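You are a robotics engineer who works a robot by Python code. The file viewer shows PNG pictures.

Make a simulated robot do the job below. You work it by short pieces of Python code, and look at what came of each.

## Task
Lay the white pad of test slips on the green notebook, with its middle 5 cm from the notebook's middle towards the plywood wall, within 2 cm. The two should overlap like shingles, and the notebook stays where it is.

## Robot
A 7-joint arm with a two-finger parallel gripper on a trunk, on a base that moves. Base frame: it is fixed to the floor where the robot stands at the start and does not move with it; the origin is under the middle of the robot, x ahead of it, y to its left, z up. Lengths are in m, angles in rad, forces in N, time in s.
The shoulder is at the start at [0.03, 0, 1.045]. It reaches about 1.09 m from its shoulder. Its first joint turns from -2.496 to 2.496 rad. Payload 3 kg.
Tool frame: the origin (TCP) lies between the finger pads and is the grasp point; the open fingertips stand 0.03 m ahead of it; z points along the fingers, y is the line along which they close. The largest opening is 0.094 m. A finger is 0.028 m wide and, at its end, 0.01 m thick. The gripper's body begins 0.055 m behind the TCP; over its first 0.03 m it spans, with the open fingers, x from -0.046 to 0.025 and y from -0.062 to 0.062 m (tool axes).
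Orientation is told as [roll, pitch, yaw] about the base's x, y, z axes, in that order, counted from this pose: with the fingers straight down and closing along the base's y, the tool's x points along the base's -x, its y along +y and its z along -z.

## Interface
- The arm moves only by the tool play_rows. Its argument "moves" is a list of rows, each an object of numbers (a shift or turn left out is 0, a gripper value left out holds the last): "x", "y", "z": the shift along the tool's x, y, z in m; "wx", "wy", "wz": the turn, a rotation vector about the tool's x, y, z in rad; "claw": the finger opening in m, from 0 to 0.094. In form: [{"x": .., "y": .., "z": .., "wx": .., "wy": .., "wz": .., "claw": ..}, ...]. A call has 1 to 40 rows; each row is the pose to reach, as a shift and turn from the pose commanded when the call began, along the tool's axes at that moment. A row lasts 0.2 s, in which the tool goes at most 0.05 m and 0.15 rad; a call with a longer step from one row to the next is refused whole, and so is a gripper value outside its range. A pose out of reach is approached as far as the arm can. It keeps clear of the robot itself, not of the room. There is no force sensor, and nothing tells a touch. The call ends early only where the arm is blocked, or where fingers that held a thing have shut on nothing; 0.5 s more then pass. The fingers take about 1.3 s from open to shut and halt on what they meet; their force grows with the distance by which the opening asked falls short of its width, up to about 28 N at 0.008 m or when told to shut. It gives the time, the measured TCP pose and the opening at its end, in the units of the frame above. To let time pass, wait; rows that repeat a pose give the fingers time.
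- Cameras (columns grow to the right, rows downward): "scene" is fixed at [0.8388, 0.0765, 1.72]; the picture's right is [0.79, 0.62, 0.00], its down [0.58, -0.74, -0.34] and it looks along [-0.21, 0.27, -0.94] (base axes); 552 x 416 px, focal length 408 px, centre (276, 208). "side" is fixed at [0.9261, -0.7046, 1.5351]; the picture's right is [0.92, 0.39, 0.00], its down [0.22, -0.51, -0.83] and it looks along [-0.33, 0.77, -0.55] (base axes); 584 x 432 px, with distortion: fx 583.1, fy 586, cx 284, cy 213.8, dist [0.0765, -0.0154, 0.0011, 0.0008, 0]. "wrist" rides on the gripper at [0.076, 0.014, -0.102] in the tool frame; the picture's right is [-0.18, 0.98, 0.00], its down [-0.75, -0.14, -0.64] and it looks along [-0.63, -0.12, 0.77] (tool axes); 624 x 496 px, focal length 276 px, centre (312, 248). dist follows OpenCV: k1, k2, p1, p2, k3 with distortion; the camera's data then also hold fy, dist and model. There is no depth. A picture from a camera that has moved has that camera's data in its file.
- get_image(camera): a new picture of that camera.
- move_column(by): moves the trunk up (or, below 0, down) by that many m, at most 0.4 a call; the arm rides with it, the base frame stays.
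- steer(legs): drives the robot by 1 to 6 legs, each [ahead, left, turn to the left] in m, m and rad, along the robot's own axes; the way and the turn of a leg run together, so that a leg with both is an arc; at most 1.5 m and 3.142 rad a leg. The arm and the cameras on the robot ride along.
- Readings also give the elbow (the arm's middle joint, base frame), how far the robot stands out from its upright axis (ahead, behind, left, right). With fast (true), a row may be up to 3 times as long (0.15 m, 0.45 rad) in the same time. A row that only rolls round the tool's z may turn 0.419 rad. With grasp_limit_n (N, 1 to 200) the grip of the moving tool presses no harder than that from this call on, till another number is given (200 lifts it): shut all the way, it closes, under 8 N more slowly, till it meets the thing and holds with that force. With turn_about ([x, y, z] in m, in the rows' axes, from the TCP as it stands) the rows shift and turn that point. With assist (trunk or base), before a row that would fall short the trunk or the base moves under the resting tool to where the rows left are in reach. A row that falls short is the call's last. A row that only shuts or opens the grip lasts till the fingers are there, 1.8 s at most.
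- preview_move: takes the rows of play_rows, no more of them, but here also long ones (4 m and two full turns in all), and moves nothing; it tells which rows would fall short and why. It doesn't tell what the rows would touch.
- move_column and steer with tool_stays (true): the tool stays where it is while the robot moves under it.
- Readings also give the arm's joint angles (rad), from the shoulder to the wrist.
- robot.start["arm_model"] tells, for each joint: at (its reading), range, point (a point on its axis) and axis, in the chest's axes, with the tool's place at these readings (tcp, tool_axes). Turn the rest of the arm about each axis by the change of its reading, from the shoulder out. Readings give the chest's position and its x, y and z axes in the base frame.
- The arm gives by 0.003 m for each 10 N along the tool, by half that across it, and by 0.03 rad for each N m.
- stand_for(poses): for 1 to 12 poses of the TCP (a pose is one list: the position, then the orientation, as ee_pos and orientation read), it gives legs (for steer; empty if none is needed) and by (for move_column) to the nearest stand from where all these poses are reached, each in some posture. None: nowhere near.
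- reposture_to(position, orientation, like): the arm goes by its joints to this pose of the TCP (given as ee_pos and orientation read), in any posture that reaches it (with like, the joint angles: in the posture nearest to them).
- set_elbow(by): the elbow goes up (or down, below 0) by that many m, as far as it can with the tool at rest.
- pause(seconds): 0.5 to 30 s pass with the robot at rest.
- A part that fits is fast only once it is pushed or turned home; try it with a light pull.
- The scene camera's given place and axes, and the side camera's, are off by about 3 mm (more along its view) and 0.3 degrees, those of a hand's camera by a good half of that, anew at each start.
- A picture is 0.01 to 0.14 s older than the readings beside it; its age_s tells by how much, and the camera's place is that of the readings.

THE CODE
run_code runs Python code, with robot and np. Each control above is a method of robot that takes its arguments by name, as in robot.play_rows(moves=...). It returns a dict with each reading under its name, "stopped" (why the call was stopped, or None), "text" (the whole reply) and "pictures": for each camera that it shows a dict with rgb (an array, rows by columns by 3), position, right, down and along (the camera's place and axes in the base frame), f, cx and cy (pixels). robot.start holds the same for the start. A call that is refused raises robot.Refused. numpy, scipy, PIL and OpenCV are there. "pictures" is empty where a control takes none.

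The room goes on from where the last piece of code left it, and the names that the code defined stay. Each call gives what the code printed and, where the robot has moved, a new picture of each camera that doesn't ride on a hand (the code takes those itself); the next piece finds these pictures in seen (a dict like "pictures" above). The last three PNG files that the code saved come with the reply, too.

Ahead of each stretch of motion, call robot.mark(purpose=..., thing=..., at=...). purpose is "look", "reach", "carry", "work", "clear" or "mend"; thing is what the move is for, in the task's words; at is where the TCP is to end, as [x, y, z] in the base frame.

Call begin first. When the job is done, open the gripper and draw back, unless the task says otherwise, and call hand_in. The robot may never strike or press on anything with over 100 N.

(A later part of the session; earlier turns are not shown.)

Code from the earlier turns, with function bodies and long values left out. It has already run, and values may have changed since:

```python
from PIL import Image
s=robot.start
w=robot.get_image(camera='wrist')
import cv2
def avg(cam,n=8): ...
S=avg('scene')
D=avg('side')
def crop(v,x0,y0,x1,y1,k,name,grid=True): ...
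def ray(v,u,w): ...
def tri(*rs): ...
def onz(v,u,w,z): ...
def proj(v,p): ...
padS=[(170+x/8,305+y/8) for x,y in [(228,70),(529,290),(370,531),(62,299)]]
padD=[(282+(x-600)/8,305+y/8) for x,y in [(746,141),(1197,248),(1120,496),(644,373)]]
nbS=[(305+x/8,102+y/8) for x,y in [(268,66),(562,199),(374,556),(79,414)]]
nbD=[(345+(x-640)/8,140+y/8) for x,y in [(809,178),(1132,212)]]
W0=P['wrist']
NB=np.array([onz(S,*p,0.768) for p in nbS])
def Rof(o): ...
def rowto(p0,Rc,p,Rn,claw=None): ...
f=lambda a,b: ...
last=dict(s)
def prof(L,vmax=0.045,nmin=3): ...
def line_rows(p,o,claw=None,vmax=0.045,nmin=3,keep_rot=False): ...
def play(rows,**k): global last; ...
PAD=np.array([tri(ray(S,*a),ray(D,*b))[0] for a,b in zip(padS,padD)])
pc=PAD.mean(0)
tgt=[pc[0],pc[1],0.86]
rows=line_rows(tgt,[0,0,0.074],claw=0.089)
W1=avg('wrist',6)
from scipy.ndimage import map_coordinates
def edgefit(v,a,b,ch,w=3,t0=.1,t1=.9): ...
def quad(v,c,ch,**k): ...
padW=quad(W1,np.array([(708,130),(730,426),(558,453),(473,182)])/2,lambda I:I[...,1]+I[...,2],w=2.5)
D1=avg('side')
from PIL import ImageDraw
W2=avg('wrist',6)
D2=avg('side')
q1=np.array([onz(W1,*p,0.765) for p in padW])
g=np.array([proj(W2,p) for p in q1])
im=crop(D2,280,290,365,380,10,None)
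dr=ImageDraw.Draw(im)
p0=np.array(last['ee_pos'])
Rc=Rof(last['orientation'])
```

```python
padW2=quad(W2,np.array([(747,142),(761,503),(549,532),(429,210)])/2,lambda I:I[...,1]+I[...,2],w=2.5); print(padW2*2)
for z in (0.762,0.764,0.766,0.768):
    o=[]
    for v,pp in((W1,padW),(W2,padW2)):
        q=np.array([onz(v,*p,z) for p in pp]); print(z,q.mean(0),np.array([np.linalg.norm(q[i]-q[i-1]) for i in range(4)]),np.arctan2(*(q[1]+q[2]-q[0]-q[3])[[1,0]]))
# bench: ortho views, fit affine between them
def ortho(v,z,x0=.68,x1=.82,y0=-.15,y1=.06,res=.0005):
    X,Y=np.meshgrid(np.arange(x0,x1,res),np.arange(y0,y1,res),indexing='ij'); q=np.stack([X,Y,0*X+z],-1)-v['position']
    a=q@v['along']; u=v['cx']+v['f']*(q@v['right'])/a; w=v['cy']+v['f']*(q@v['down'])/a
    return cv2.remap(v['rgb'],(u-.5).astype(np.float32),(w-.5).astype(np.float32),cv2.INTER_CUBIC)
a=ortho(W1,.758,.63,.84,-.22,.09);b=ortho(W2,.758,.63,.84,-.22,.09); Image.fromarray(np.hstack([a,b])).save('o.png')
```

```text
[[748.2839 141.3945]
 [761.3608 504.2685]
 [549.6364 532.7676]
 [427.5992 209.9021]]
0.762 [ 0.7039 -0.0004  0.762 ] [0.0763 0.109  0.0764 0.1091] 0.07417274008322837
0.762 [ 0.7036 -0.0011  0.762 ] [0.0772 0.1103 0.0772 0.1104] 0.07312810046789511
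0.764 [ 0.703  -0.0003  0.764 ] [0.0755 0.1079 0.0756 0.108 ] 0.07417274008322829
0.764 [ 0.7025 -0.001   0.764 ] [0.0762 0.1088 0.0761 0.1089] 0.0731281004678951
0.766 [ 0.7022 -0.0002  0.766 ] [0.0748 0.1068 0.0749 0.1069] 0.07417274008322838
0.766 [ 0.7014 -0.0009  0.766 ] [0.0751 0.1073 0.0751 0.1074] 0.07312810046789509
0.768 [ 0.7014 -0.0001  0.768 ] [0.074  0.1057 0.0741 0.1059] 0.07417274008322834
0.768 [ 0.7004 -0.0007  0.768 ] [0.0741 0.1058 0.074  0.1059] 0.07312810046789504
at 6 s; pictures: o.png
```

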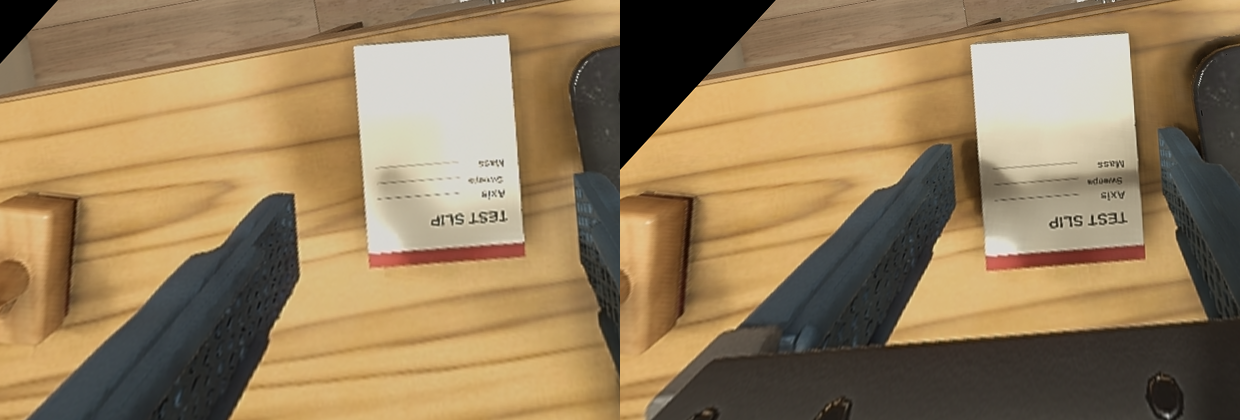

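```python
p0=np.array(last['ee_pos']);Rc=Rof(last['orientation'])
def ontool(v,u,w,z,p0,Rc):
    o,d=ray(v,u,w); o=Rc.T@(o-p0); d=Rc.T@d; return o+d*(z-o[2])/d[2]
ch=lambda I:I[...,0]
lL=edgefit(W2,(226.25,195),(243,234.5),ch,w=2,t0=.15,t1=.85); lR=edgefit(W2,(397.5,165.25),(397,212.5),ch,w=2,t0=.15,t1=.85)
xat=lambda l,y:(-(l[1]*y+l[2])/l[0],y)
tips=[xat(lL,196),xat(lL,234),xat(lR,166),xat(lR,212)];print(tips)
for z in(.027,.028,.029,.03): print(z,[ontool(W2,*t,z,p0,Rc)[:2] for t in tips])
print('pad in tool',[Rc.T@(onz(W2,*p,.768)-p0) for p in padW2])
crop(W2,200,60,390,125,6,'w2c.png')
for dz in (0,.004,.006,.008): print(dz,[(proj(W2,onz(W2,*p,.768)-[0,0,dz])-[200,60])*6 for p in padW2[[0,3]]])
# profile across the near side face of the pad in the side view
for t in (.3,.5,.7,.97):
    c=PAD[3]*(1-t)+PAD[2]*t
    uv=np.array([proj(D,c+[0,0,dz]) for dz in np.arange(.004,-.013,-.001)]); print(t,map_coordinates(D['rgb'][...,0].astype(float),[uv[:,1]-.5,uv[:,0]-.5],order=1).round())
```

```text
[(np.float64(226.95227087402304), 196), (np.float64(243.35309585752836), 234), (np.float64(396.8397862960145), 166), (np.float64(397.0868600015555), 212)]
0.027 [array([ 0.0139, -0.0447]), array([-0.012 , -0.0447]), array([0.0143, 0.0443]), array([-0.013 ,  0.0447])]
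0.028 [array([ 0.0134, -0.0451]), array([-0.0126, -0.0452]), array([0.0138, 0.0446]), array([-0.0137,  0.045 ])]
0.029 [array([ 0.0129, -0.0456]), array([-0.0133, -0.0456]), array([0.0134, 0.0448]), array([-0.0144,  0.0452])]
0.03 [array([ 0.0124, -0.046 ]), array([-0.014 , -0.0461]), array([0.0129, 0.045 ]), array([-0.015 ,  0.0454])]
pad in tool [array([0.0551, 0.0367, 0.0374]), array([-0.0507,  0.0366,  0.0374]), array([-0.0508, -0.0374,  0.0378]), array([ 0.0551, -0.0374,  0.0378])]
0 [array([1044.8159,   64.2016]), array([ 82.7528, 269.6677])]
0.004 [array([1035.88  ,   56.0292]), array([ 96.7427, 257.2955])]
0.006 [array([1031.5769,   52.0939]), array([103.4972, 251.3221])]
0.008 [array([1027.3784,   48.2541]), array([110.0986, 245.4841])]
0.3 [255. 254. 253. 240. 219. 199. 181. 164. 158. 157. 159. 170. 181. 194.
 208. 218. 223.]
0.5 [255. 255. 254. 238. 216. 195. 176. 158. 155. 155. 160. 172. 184. 195.
 207. 216. 220.]
0.7 [255. 255. 255. 236. 216. 197. 177. 159. 156. 153. 156. 160. 166. 177.
 188. 194. 198.]
0.97 [217. 215. 205. 190. 173. 149. 124. 109.  96.  93. 110. 126. 156. 187.
 209. 216. 222.]
at 6 s; pictures: w2c.png
```

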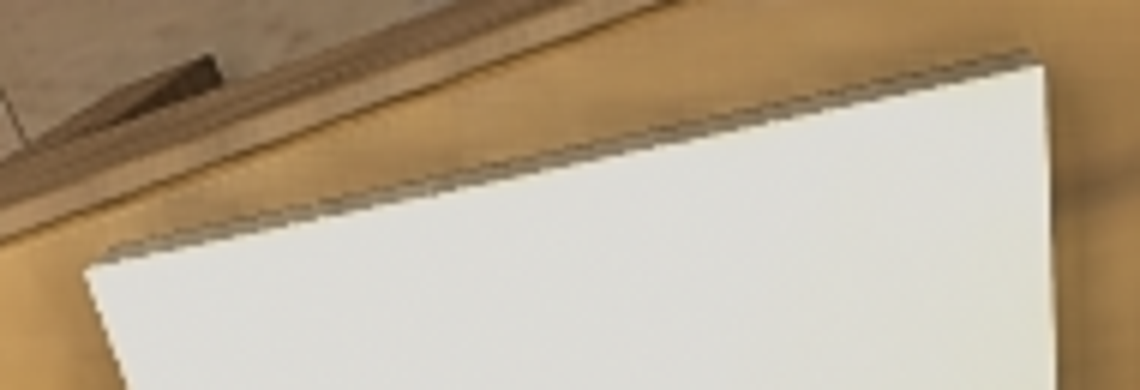

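```python
rows=line_rows([0.7005,-0.0005,0.7897],[0,0,0.0735],vmax=0.008)
rows.append(dict(rows[-1],claw=0.0))
play(rows,grasp_limit_n=15)
LG=dict(last)
W3=avg('wrist',6); D3=avg('side')
Image.fromarray(W3['rgb']).resize((1248,992),Image.BICUBIC).save('w3.png')
crop(D3,280,290,365,380,8,'d3.png')
```

```text
time: 8.5
ee_pos: [0.7002, 0.0012, 0.7898]
orientation: [0.003, 0.003, 0.075]
finger_gap: 0.0731
joint angles: [-0.377, 0.543, 0.262, 0.101, 0.037, 0.372, -0.236]
elbow: [0.5117, 0.028, 1.1598]
joints allow a turn about the tool's z of: [3.316, -3.142]
trunk travel left (down, up): [-0.137, 0.253]
robot x, y, heading: [0.0001, -0.0004, 0.002]
stands out: [0.758, 0.265, 0.235, 0.235]
chest position: [0.0025, 0.0018, 1.1304]
chest axes: [[1.0, 0.0, -0.0034], [0.0, 1.0, -0.0009], [0.0034, 0.0009, 1.0]]
at 9 s; pictures: scene, side, w3.png, d3.png
```

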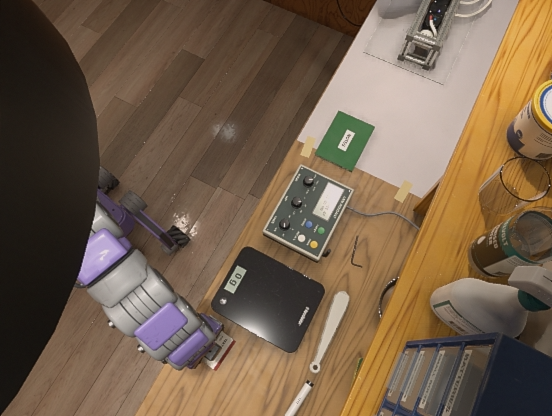

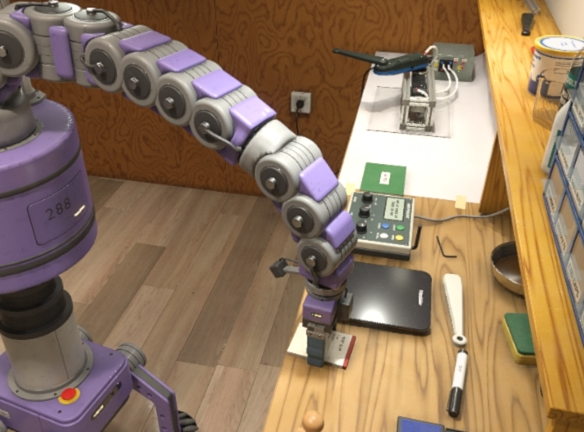

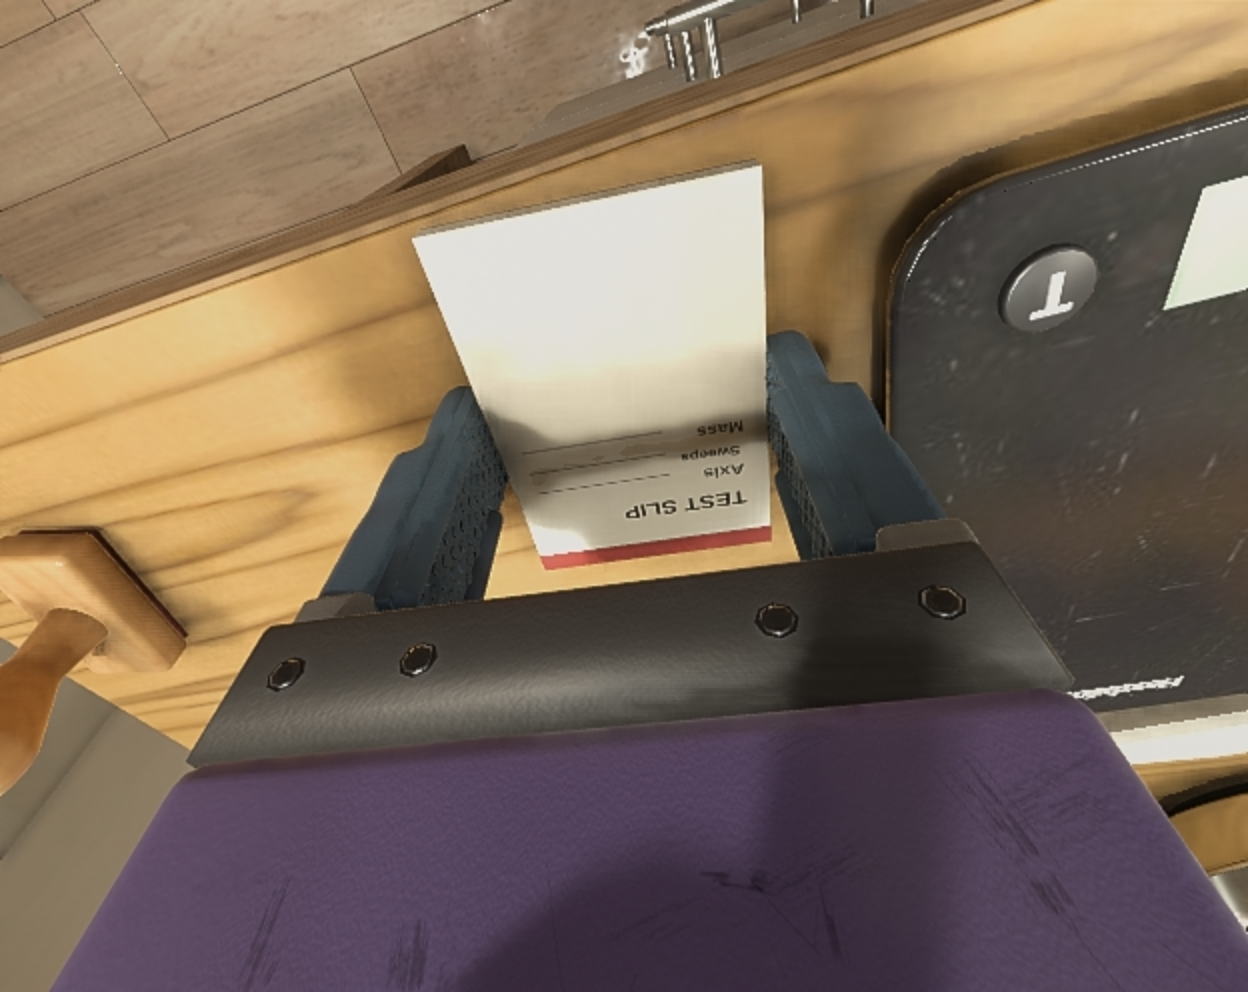

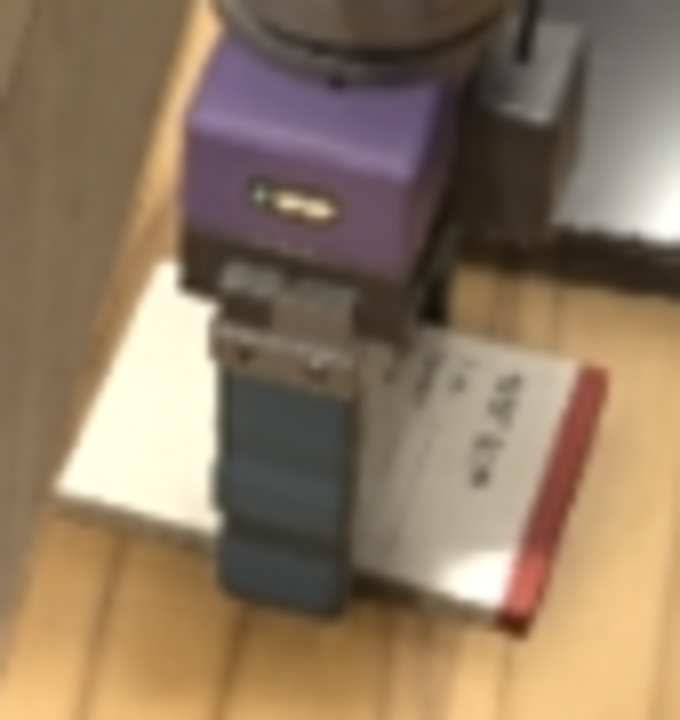

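```python
chp=lambda I:I[...,1]+I[...,2]
padW3=quad(W3,np.array([(761,166),(771,540),(546,570),(412,238)])/2,chp,w=2.5)
pG=np.array(LG['ee_pos']);RG=Rof(LG['orientation'])
q=np.array([onz(W3,*p,.768) for p in padW3]); print(q.mean(0),[np.linalg.norm(q[i]-q[i-1]) for i in range(4)]); padT=(q-pG)@RG; print(padT,padT.mean(0))
robot.mark(purpose='carry',thing='white pad of test slips',at=[0.643,0.655,0.80])
p0=np.array(last['ee_pos']);Rc=Rof(last['orientation'])
rows=[]
for u in prof(0.11,0.028):
    rows.append(rowto(p0,Rc,p0+np.array([-0.004*u**3,0.04*u**3,0.11*u]),Rof([0.003,0.003,0.075+0.095*u*u])))
play(rows)
W4=avg('wrist',4); print(quad(W4,padW3,chp,w=2.5)-padW3)
Image.fromarray(W4['rgb']).save('w4.png')
```

```text
[0.7002 0.0004 0.768 ] [np.float64(0.07393696719337861), np.float64(0.10585394513726912), np.float64(0.07380002965833453), np.float64(0.10567805434079763)]
[[ 0.0528  0.0362  0.0221]
 [-0.0531  0.0359  0.0217]
 [-0.0527 -0.0379  0.0215]
 [ 0.053  -0.0378  0.0218]] [-0.     -0.0009  0.0218]
time: 10.2
ee_pos: [0.6951, 0.0412, 0.8972]
orientation: [0.001, 0.001, 0.171]
finger_gap: 0.0731
joint angles: [-0.408, 0.445, 0.255, 0.155, -0.119, 0.386, -0.213]
elbow: [0.5011, 0.0455, 1.2564]
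joints allow a turn about the tool's z of: [3.316, -2.967]
trunk travel left (down, up): [-0.137, 0.253]
robot x, y, heading: [0.0001, -0.0004, 0.002]
stands out: [0.749, 0.265, 0.235, 0.235]
chest position: [0.0024, 0.0021, 1.1304]
chest axes: [[1.0, 0.0, -0.0034], [0.0, 1.0, -0.0011], [0.0034, 0.0011, 1.0]]
[[ 0.2     0.0452]
 [-0.1759  0.1916]
 [-0.0771 -0.0406]
 [ 0.2512 -0.1877]]
at 10 s; pictures: scene, side, w4.png
```

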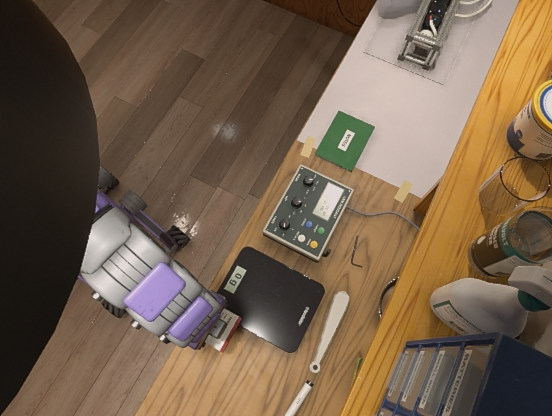

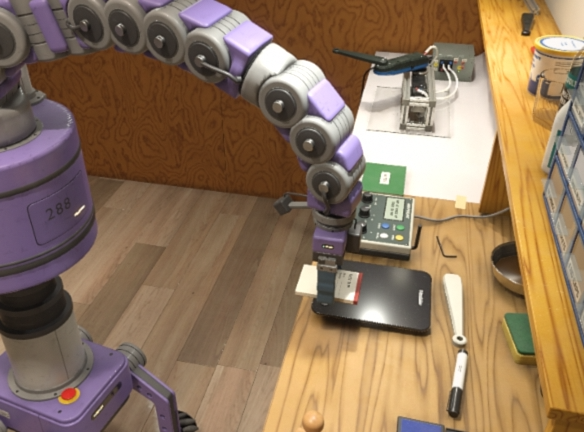

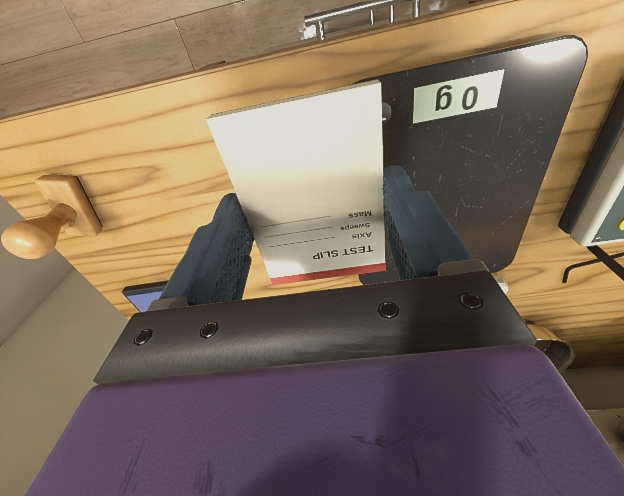

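```python
last=robot.steer(legs=[[-0.031,0.49,0.0]]); print(last['text'])
W5=avg('wrist',6)
Image.fromarray(W5['rgb']).resize((1248,992),Image.BICUBIC).save('w5.png')
print([proj(W5,p)*2 for p in NB])
```

```text
time: 13.2
ee_pos: [0.6636, 0.5303, 0.8989]
orientation: [0.008, 0.001, 0.169]
finger_gap: 0.0731
joint angles: [-0.403, 0.443, 0.257, 0.155, -0.117, 0.386, -0.222]
elbow: [0.4705, 0.5343, 1.2604]
trunk travel left (down, up): [-0.138, 0.252]
robot x, y, heading: [-0.0308, 0.4951, -0.002]
stands out: [0.749, 0.273, 0.261, 0.261]
chest position: [-0.0265, 0.496, 1.1302]
chest axes: [[1.0, -0.0017, -0.0031], [0.0016, 1.0, -0.0017], [0.0031, 0.0017, 1.0]]
[array([1067.0494,   14.718 ]), array([988.2222, 333.1753]), array([656.2649, 388.9011]), array([613.7172, 126.6291])]
at 13 s; pictures: scene, side, w5.png
```

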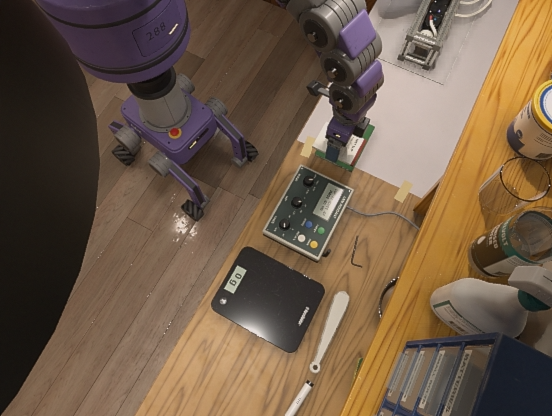

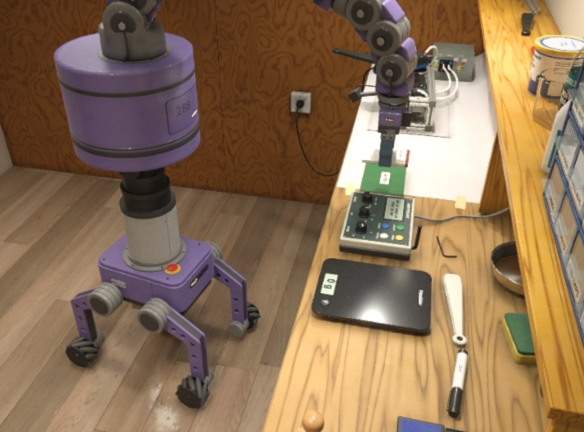

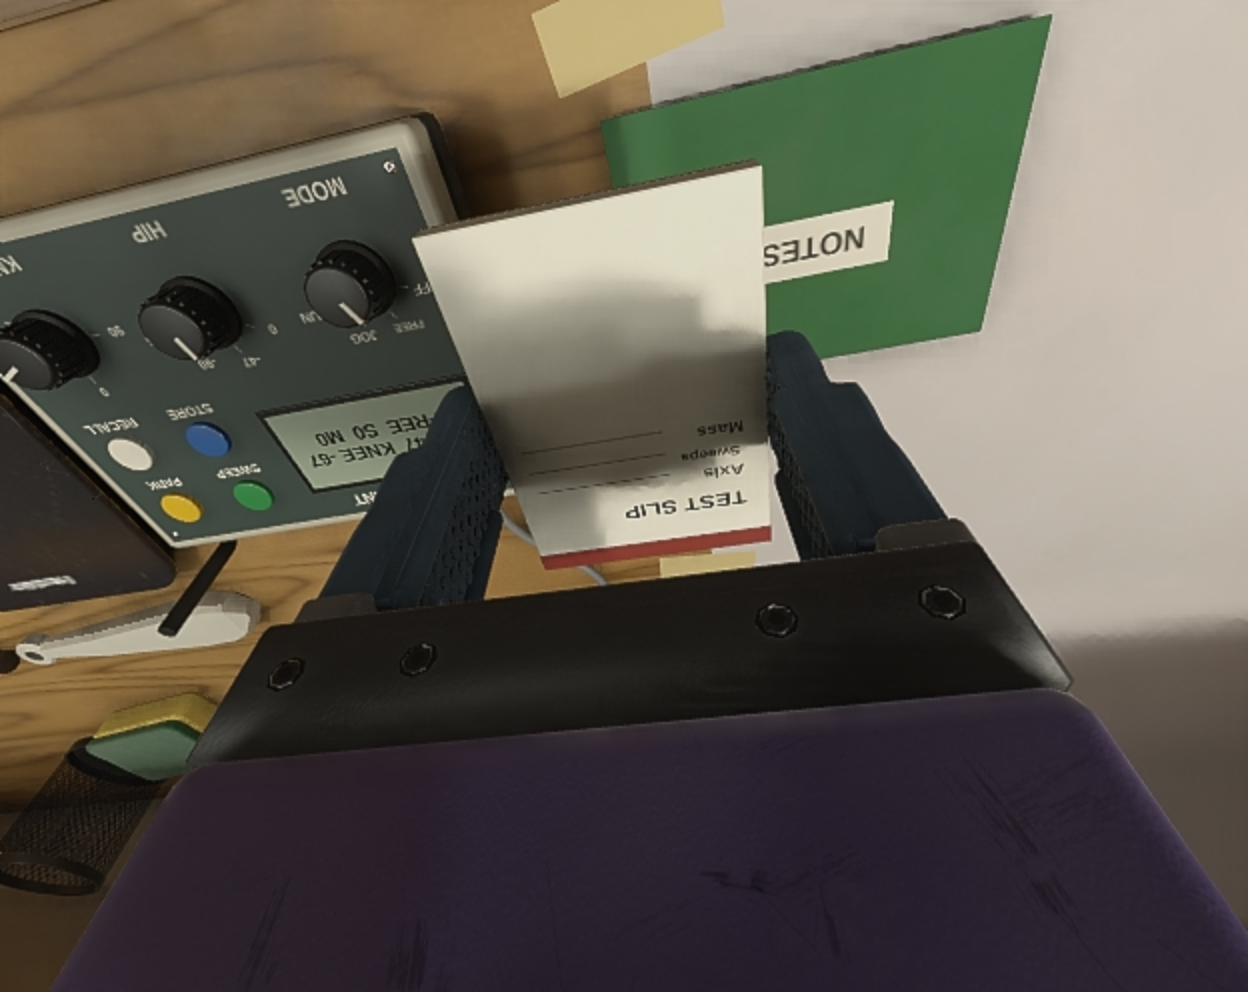

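```python
chg=lambda I:I[...,1]-I[...,0]
c=np.array([(600,121),(1052,15),(981,331),(830,357),(611,185)])/2
l1=edgefit(W5,c[0],c[1],chg,w=2.5); l2=edgefit(W5,c[1],c[2],lambda I:I[...,0],w=2.5); l3=edgefit(W5,c[2],c[3],lambda I:I[...,0],w=2.5); l0=edgefit(W5,c[4],c[0],chg,w=2.5)
X=lambda a,b:(lambda p:p[:2]/p[2])(np.cross(a,b))
nbW=[X(l0,l1),X(l1,l2),X(l2,l3)]; print(np.array(nbW)*2)
for z in (.768,.770,.772,.774):
    q=np.array([onz(W5,*p,z) for p in nbW]); print(z,(q[0]+q[2])/2,np.linalg.norm(q[1]-q[0]),np.linalg.norm(q[2]-q[1]),np.arctan2(-(q[1]-q[0])[0],(q[1]-q[0])[1]))
print(tri(ray(S,*nbS[0]),ray(D,*nbD[0]),ray(W5,*nbW[1]),ray(W0,510,192.5)))
print(tri(ray(W5,*nbW[1]),ray(W0,510,192.5)))
W0a=w['pictures']['wrist']
a=crop(W0a,460,180,520,220,10,None); b=crop(W5,480,0,540,40,10,None)
for v,im,o in((W0a,a,[460,180]),(W5,b,[480,0])):
    dr=ImageDraw.Draw(im); c0=onz(v,*((510,192.5) if v is W0a else nbW[1]),.771)
    for dz in(0,.005,.01,.015):
        u=(proj(v,c0-[0,0,dz])-o)*10; dr.ellipse([*(u-2),*(u+2)],fill='red')
Image.fromarray(np.hstack([np.array(a),np.array(b)])).save('nbc.png')
D5=avg('side',4)
ws=np.array([onz(D5,*u,0) for u in[(12,166),(90,176),(200,189.5),(327,205)]]); print(ws, np.arctan(np.polyfit(ws[:,0],ws[:,1],1)[0]))
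```

```text
[[ 599.9616  121.2453]
 [1053.2284   13.4828]
 [ 980.7677  331.4248]]
0.768 [0.6501 0.6059 0.768 ] 0.1486826424913229 0.10832464208245453 0.1806401181476404
0.77 [0.6496 0.6053 0.77  ] 0.14741185067515777 0.10739879044072406 0.18064011814763928
0.772 [0.649  0.6046 0.772 ] 0.1461410588589926 0.10647293879899371 0.18064011814763978
0.774 [0.6485 0.604  0.774 ] 0.14487026704282746 0.10554708715726335 0.1806401181476394
(array([0.5842, 0.6679, 0.7712]), [0.0035, 0.0005, 0.0008, 0.0028])
(array([0.5837, 0.6657, 0.7716]), [0.0012, 0.0012])
[[-1.4871  1.2675  0.    ]
 [-1.0453  1.3433  0.    ]
 [-0.4533  1.4503  0.    ]
 [ 0.1856  1.5662  0.    ]] 0.1770608056440205
at 13 s; pictures: nbc.png
```

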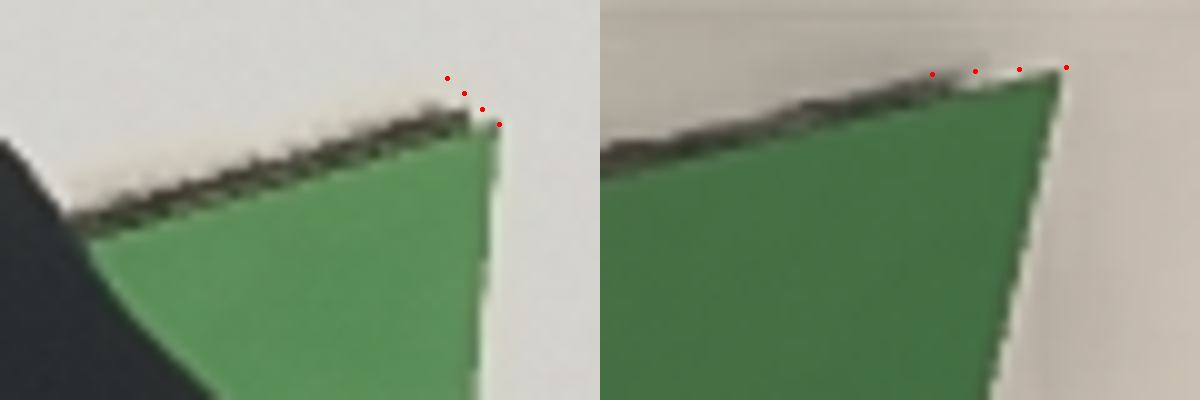

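```python
nbc=np.array([0.6494,0.605]); nw=np.array([-np.sin(.178),np.cos(.178)]); T=nbc+0.05*nw; print(T)
robot.mark(purpose='carry',thing='white pad of test slips',at=[float(T[0]),float(T[1]),0.801])
p0=np.array(last['ee_pos']);Rc=Rof(last['orientation']); o0=np.array(last['orientation']); o1=np.array([.003,.003,.178])
p2=np.r_[T,0.816]; p1=np.r_[T,0.885]
rows=[rowto(p0,Rc,(1-u)**2*p0+2*u*(1-u)*p1+u*u*p2,Rof(o0+(o1-o0)*u)) for u in prof(0.17,0.03)]
pv=robot.preview_move(moves=rows)['text']; print(pv)
assert 'every row' in pv
play(rows)
W6=avg('wrist',6); D6=avg('side')
Image.fromarray(W6['rgb']).resize((1248,992),Image.BICUBIC).save('w6.png')
crop(D6,340,120,435,205,8,'d6.png')
print([proj(W6,onz(W5,*p,.771))*2 for p in nbW])
```

```text
[0.6405 0.6542]
every row is in reach
time: 15.5
ee_pos: [0.6411, 0.6567, 0.814]
orientation: [0.002, 0.004, 0.18]
finger_gap: 0.0731
joint angles: [-0.503, 0.496, 0.183, 0.155, -0.031, 0.342, -0.03]
elbow: [0.4634, 0.6307, 1.1949]
joints allow a turn about the tool's z of: [3.142, -3.316]
trunk travel left (down, up): [-0.138, 0.252]
robot x, y, heading: [-0.0308, 0.4954, -0.002]
stands out: [0.73, 0.273, 0.261, 0.262]
chest position: [-0.0266, 0.4964, 1.1291]
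chest axes: [[1.0, -0.0017, -0.0032], [0.0017, 1.0, -0.0019], [0.0032, 0.0019, 1.0]]
[array([108.3852, 266.708 ]), array([673.8882, 142.6786]), array([713.2106, 497.8673])]
at 15 s; pictures: scene, side, w6.png, d6.png
```

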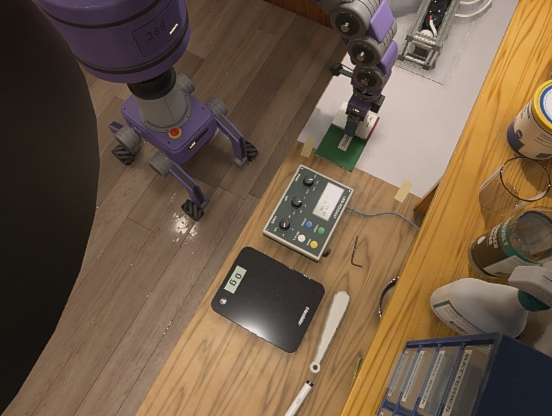

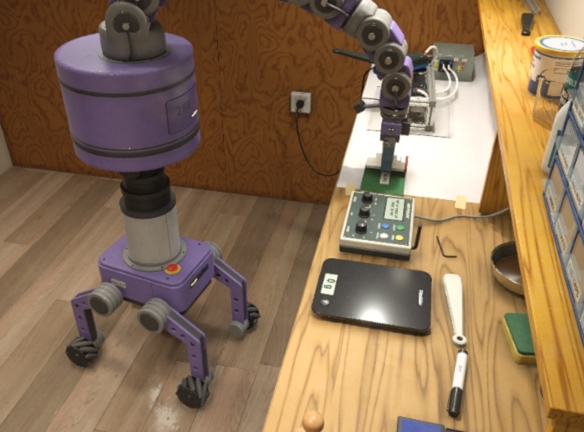

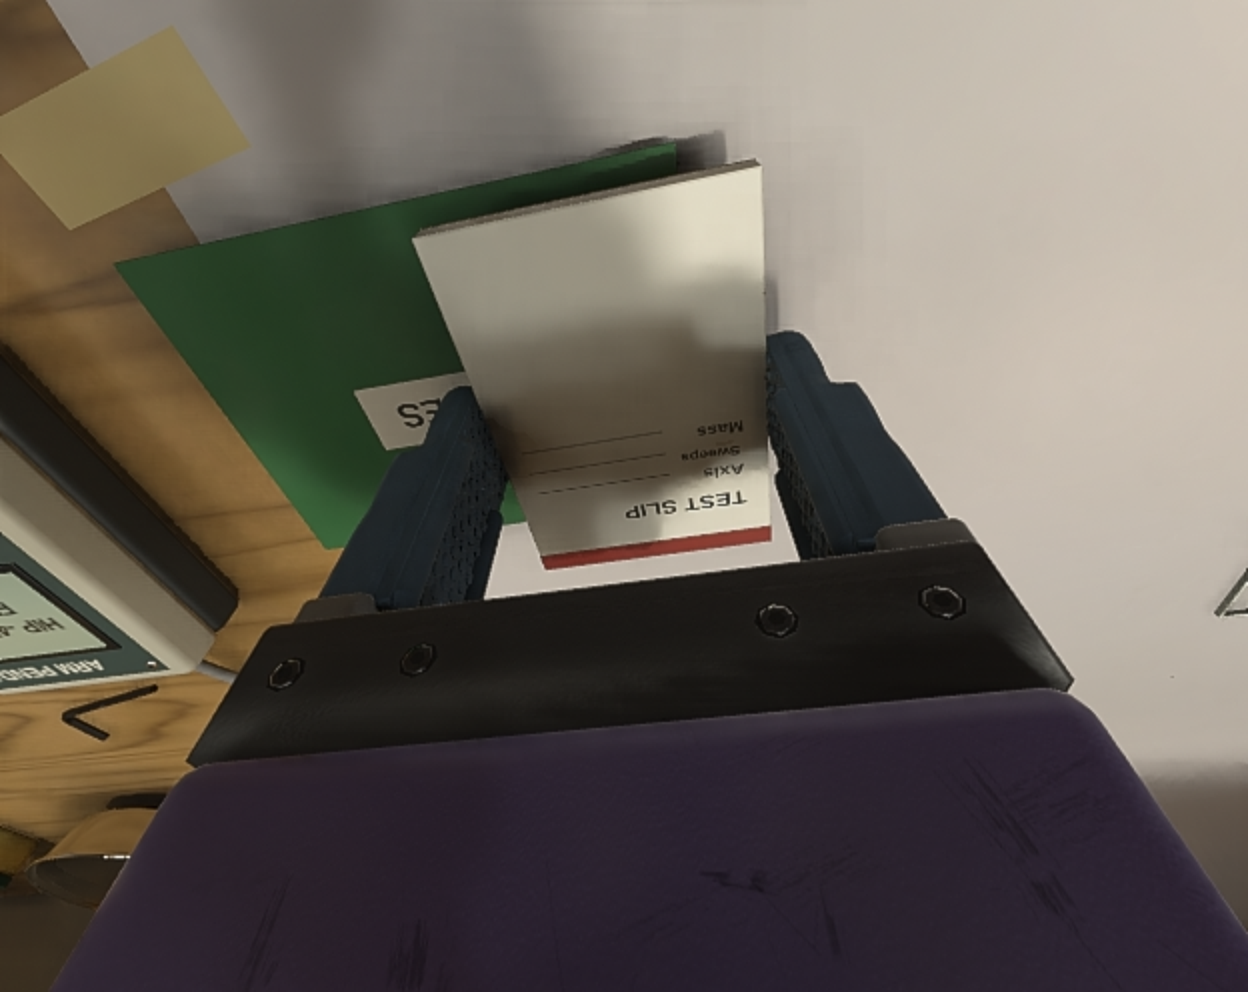

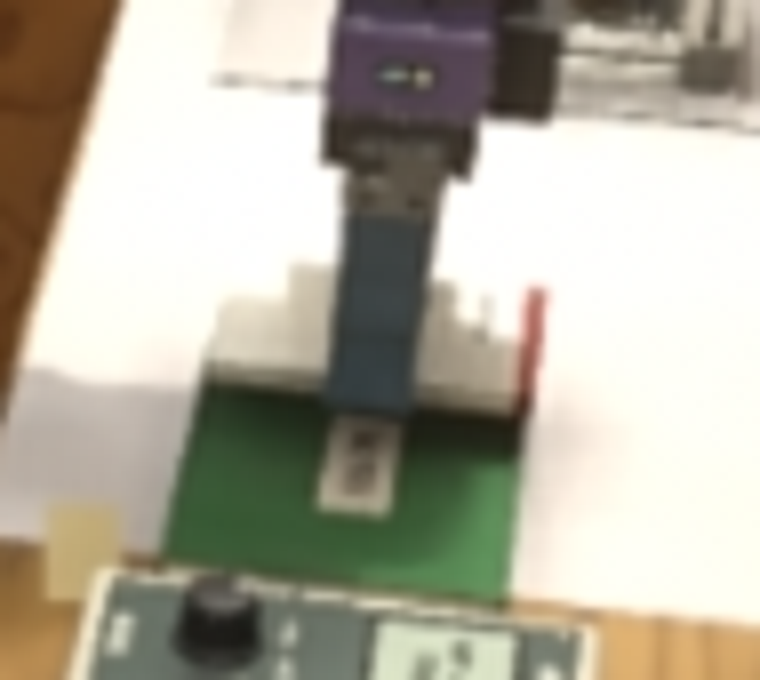

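```python
c=np.array([(115,264),(675,143),(677,168),(327,549),(523,522),(504,525)])/2
r_=lambda I:I[...,0]
l1=edgefit(W6,c[0],c[1],r_,w=2,t0=.05,t1=.8); l0=edgefit(W6,c[3],c[0],r_,w=2.5); l2=edgefit(W6,c[1],c[2],chg,w=2.5,t0=.2,t1=.8)
nb6=[X(l0,l1),X(l1,l2),c[3]]; print(np.array(nb6)*2)
for z in (.768,.769,.770,.771,.772):
    q=np.array([onz(W6,*p,z) for p in nb6]); q5=np.array([onz(W5,*p,z) for p in nbW])
    print(z,(q[1]+q[2])/2,np.array([np.linalg.norm(q[1]-q[0]),np.linalg.norm(q[2]-q[0]),np.linalg.norm(q5[1]-q5[0]),np.linalg.norm(q5[2]-q5[1])]))
for i in(0,1): print(tri(ray(W5,*nbW[i]),ray(W6,*nb6[i])))
print('tape',tri(ray(W5,561/2,98/2),ray(W6,72/2,230/2)),tri(ray(W5,724/2,27/2),ray(W6,250/2,146/2)))
print(quad(W6,padW3,chp,w=2.5)-padW3)
```

```text
[[111.6428 262.9705]
 [674.8547 141.8841]
 [327.     549.    ]]
0.768 [0.6497 0.6047 0.768 ] [0.1485 0.1077 0.1487 0.1083]
0.769 [0.6492 0.605  0.769 ] [0.1475 0.107  0.148  0.1079]
0.77 [0.6486 0.6054 0.77  ] [0.1465 0.1063 0.1474 0.1074]
0.771 [0.6481 0.6057 0.771 ] [0.1455 0.1055 0.1468 0.1069]
0.772 [0.6475 0.6061 0.772 ] [0.1445 0.1048 0.1461 0.1065]
(array([0.6098, 0.523 , 0.7693]), [0.0003, 0.0003])
(array([0.5835, 0.6678, 0.7705]), [0.0, 0.0])
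tape (array([0.6038, 0.5092, 0.7599]), [0.0001, 0.0001]) (array([0.5852, 0.5652, 0.7605]), [0.0002, 0.0002])
[[-0.4558  0.393 ]
 [-0.0438 -0.0355]
 [-0.2298 -0.0711]
 [ 0.1406  0.0895]]
at 15 s; pictures: none, as the robot has not moved
```

```python
play(line_rows([0.6405,0.6548,0.7990],None,vmax=0.006,keep_rot=True))
W7=avg('wrist',4)
print(quad(W7,padW3,chp,w=2.5)-padW3)
Image.fromarray(W7['rgb']).resize((1248,992),Image.BICUBIC).save('w7.png')
c=np.array([proj(W7,onz(W6,*p,.7692)) for p in nb6]); print(c*2)
l1=edgefit(W7,c[0],c[1],r_,w=3,t0=.05,t1=.5); l0=edgefit(W7,c[2],c[0],r_,w=3); print(X(l0,l1)*2)
```

```text
time: 16.6
ee_pos: [0.6416, 0.6546, 0.7995]
orientation: [0.002, 0.006, 0.18]
finger_gap: 0.0731
joint angles: [-0.497, 0.506, 0.182, 0.154, -0.017, 0.337, -0.037]
elbow: [0.4669, 0.6265, 1.1878]
joints allow a turn about the tool's z of: [3.142, -3.316]
trunk travel left (down, up): [-0.138, 0.252]
robot x, y, heading: [-0.0308, 0.4955, -0.002]
stands out: [0.729, 0.273, 0.261, 0.262]
chest position: [-0.0265, 0.4964, 1.1291]
chest axes: [[1.0, -0.0018, -0.0033], [0.0018, 1.0, -0.0019], [0.0033, 0.0019, 1.0]]
[[-0.3677  0.3045]
 [ 0.1307 -0.065 ]
 [-0.2059 -0.0431]
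 [ 0.1667  0.0656]]
[[ 86.8649 289.9587]
 [689.4474 162.4635]
 [320.1919 580.1926]]
[ 79.3405 287.0642]
at 17 s; pictures: scene, side, w7.png
```

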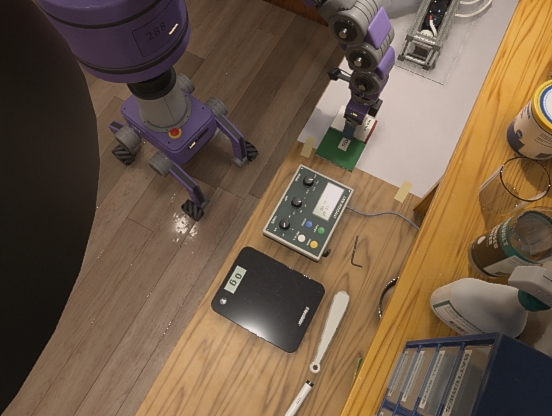

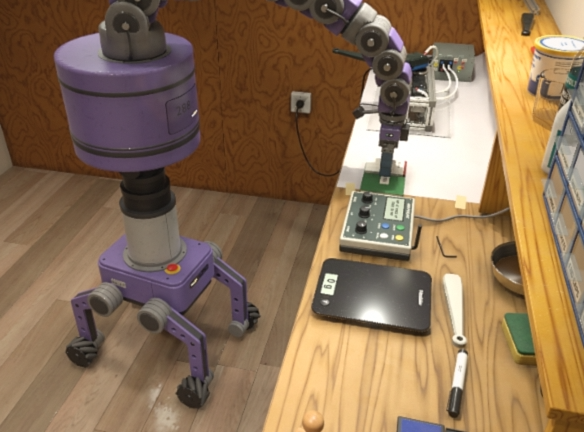

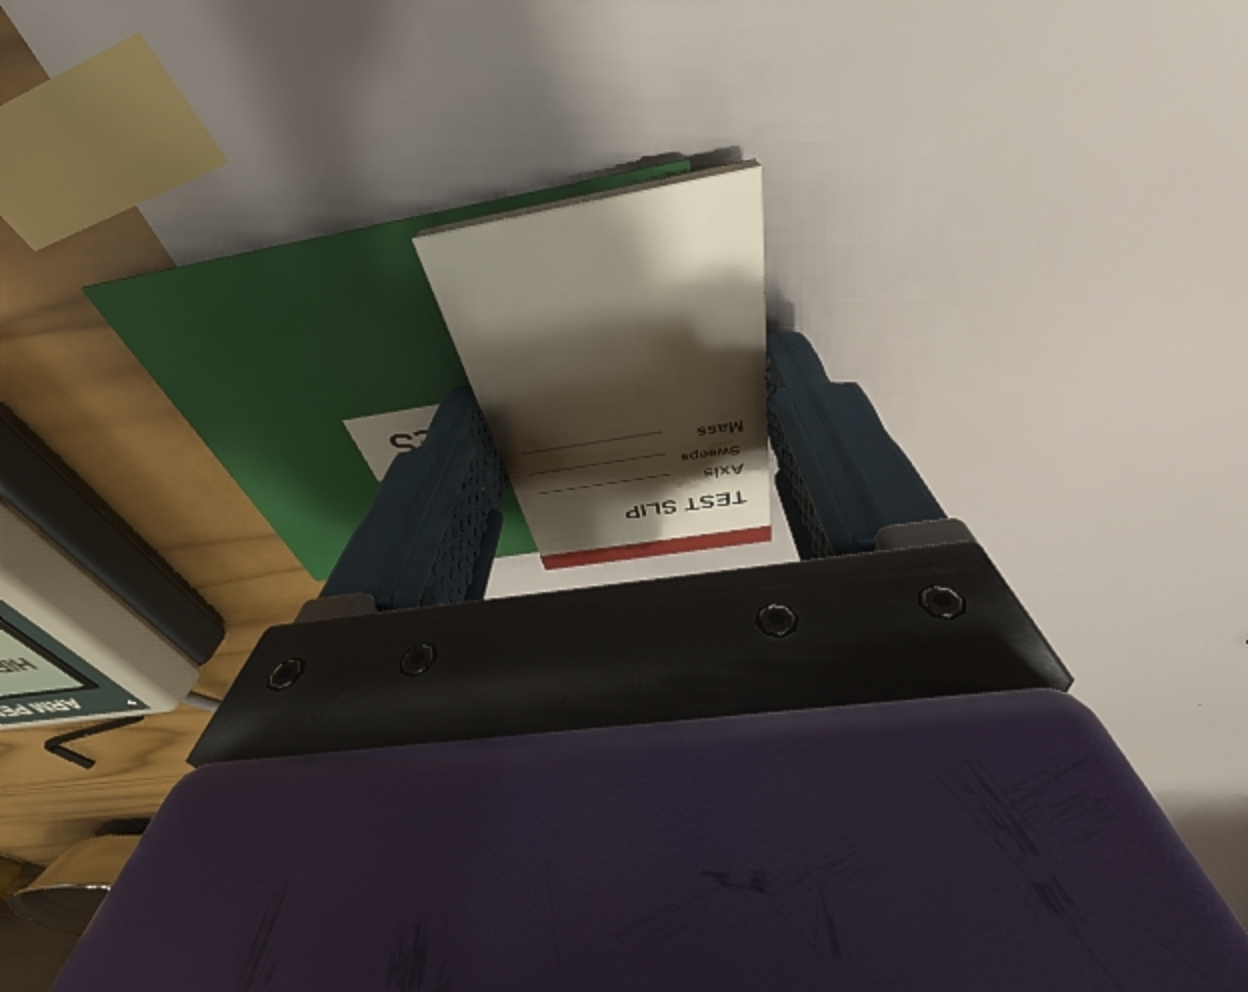

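```python
p0=np.array(last['ee_pos']);Rc=Rof(last['orientation'])
p2=np.array([0.56,0.64,0.95]); p1=p0+[0,0,0.12]
rows=[dict(claw=0.088)]+[rowto(p0,Rc,(1-u)**2*p0+2*u*(1-u)*p1+u*u*p2,Rc,claw=0.094) for u in prof(0.24,0.045)]
pv=robot.preview_move(moves=rows)['text']; print(pv)
assert 'every row' in pv
robot.mark(purpose='clear',thing='white pad of test slips',at=p2.tolist())
play(rows)
W8=avg('wrist',4);S8=avg('scene');D8=avg('side')
Image.fromarray(W8['rgb']).resize((1248,992),Image.BICUBIC).save('w8.png')
a=crop(S8,305,95,390,177,8,None); b=crop(D8,350,133,420,215,8,None)
im=Image.new('RGB',(a.width+b.width,a.height)); im.paste(a,(0,0)); im.paste(b,(a.width,0)); im.save('fin.png')
```

```text
every row is in reach
time: 19.3
ee_pos: [0.5563, 0.6389, 0.9501]
orientation: [0.001, 0.004, 0.18]
finger_gap: 0.0937
joint angles: [-0.421, 0.312, 0.161, 0.337, -0.25, 0.281, 0.145]
elbow: [0.4078, 0.5879, 1.3572]
joints allow a turn about the tool's z of: [2.967, -3.142]
trunk travel left (down, up): [-0.138, 0.252]
robot x, y, heading: [-0.0309, 0.4955, -0.002]
stands out: [0.649, 0.273, 0.261, 0.262]
chest position: [-0.0271, 0.4959, 1.1291]
chest axes: [[1.0, -0.0017, -0.0028], [0.0017, 1.0, -0.0015], [0.0028, 0.0015, 1.0]]
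at 19 s; pictures: scene, side, w8.png, fin.png
```

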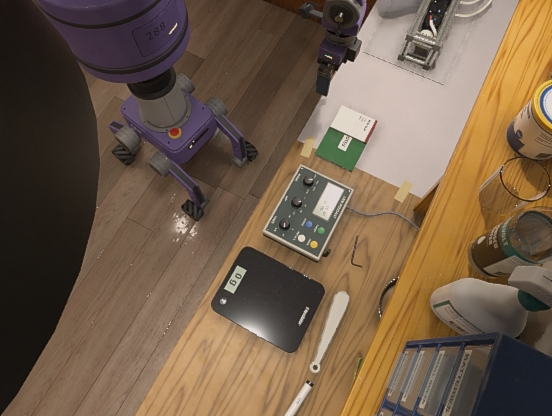

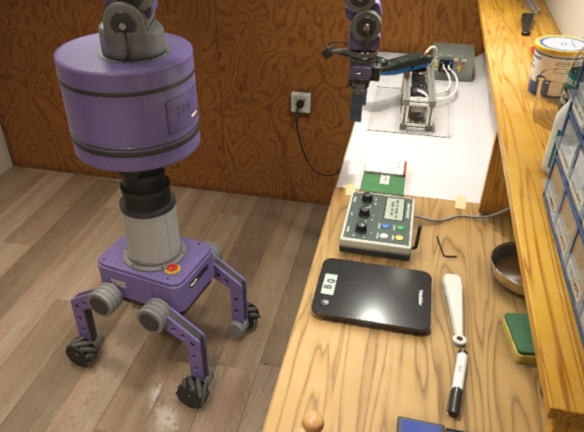

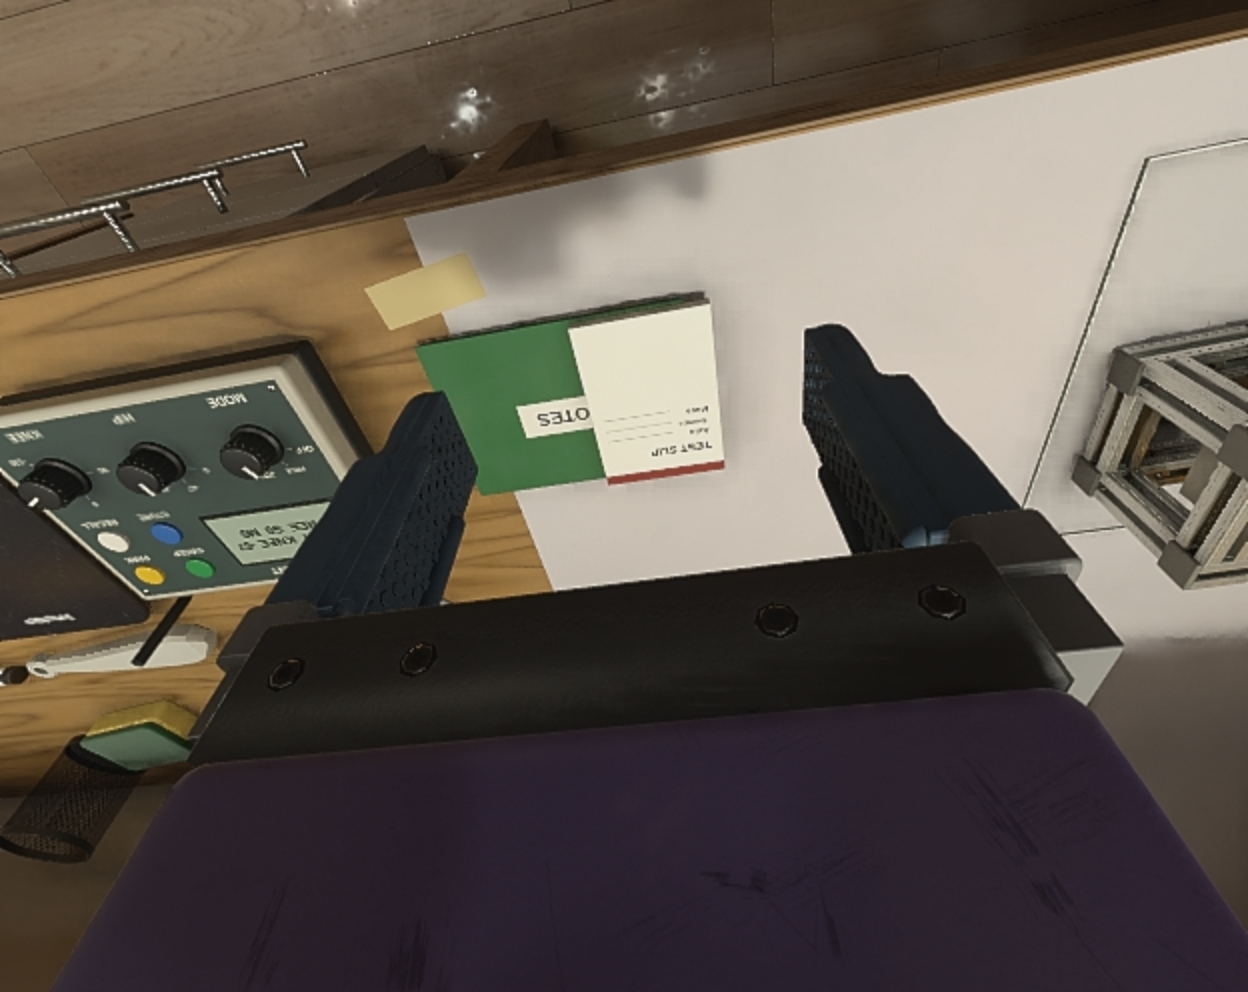

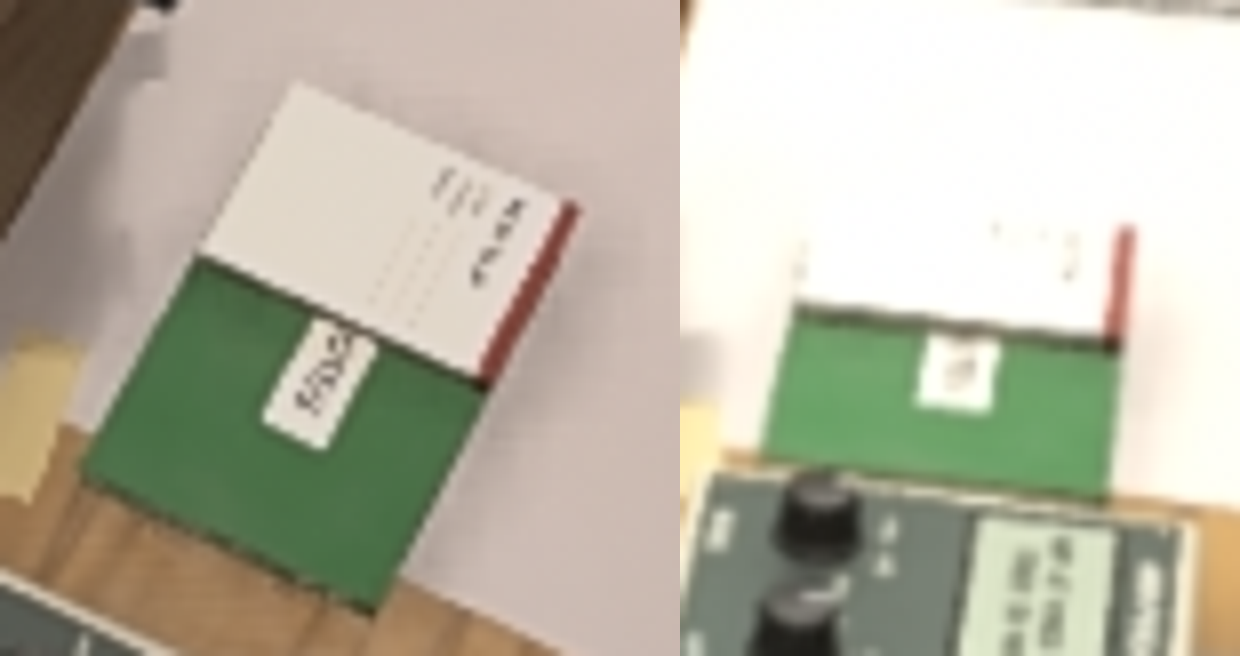

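```python
q=np.array([onz(S8,305+x/8,95+y/8,0.776) for x,y in[(295,77),(581,206),(491,383),(197,250)]]).mean(0)[:2]-NB.mean(0)[:2]
print('scene: toward wall',q@nw,'across',q@[nw[1],-nw[0]])
q=np.array([onz(W8,x/2,y/2,0.777) for x,y in[(569,329),(711,305),(724,468),(609,484)]]).mean(0)[:2]-nbc
print('wrist: toward wall',q@nw,'across',q@[nw[1],-nw[0]])
for v in(S,S8): print(X(edgefit(v,nbS[3],nbS[0],r_,t0=.15,t1=.5),edgefit(v,nbS[2],nbS[3],r_)))
```

```text
scene: toward wall 0.05157083953400882 across -2.9883055143684295e-05
wrist: toward wall 0.049585802050445875 across -0.0008335803355737667
[313.7349 155.0684]
[313.7245 155.0544]
at 19 s; pictures: none, as the robot has not moved
```

Request:
hand_in()

```text
Handed in.
```

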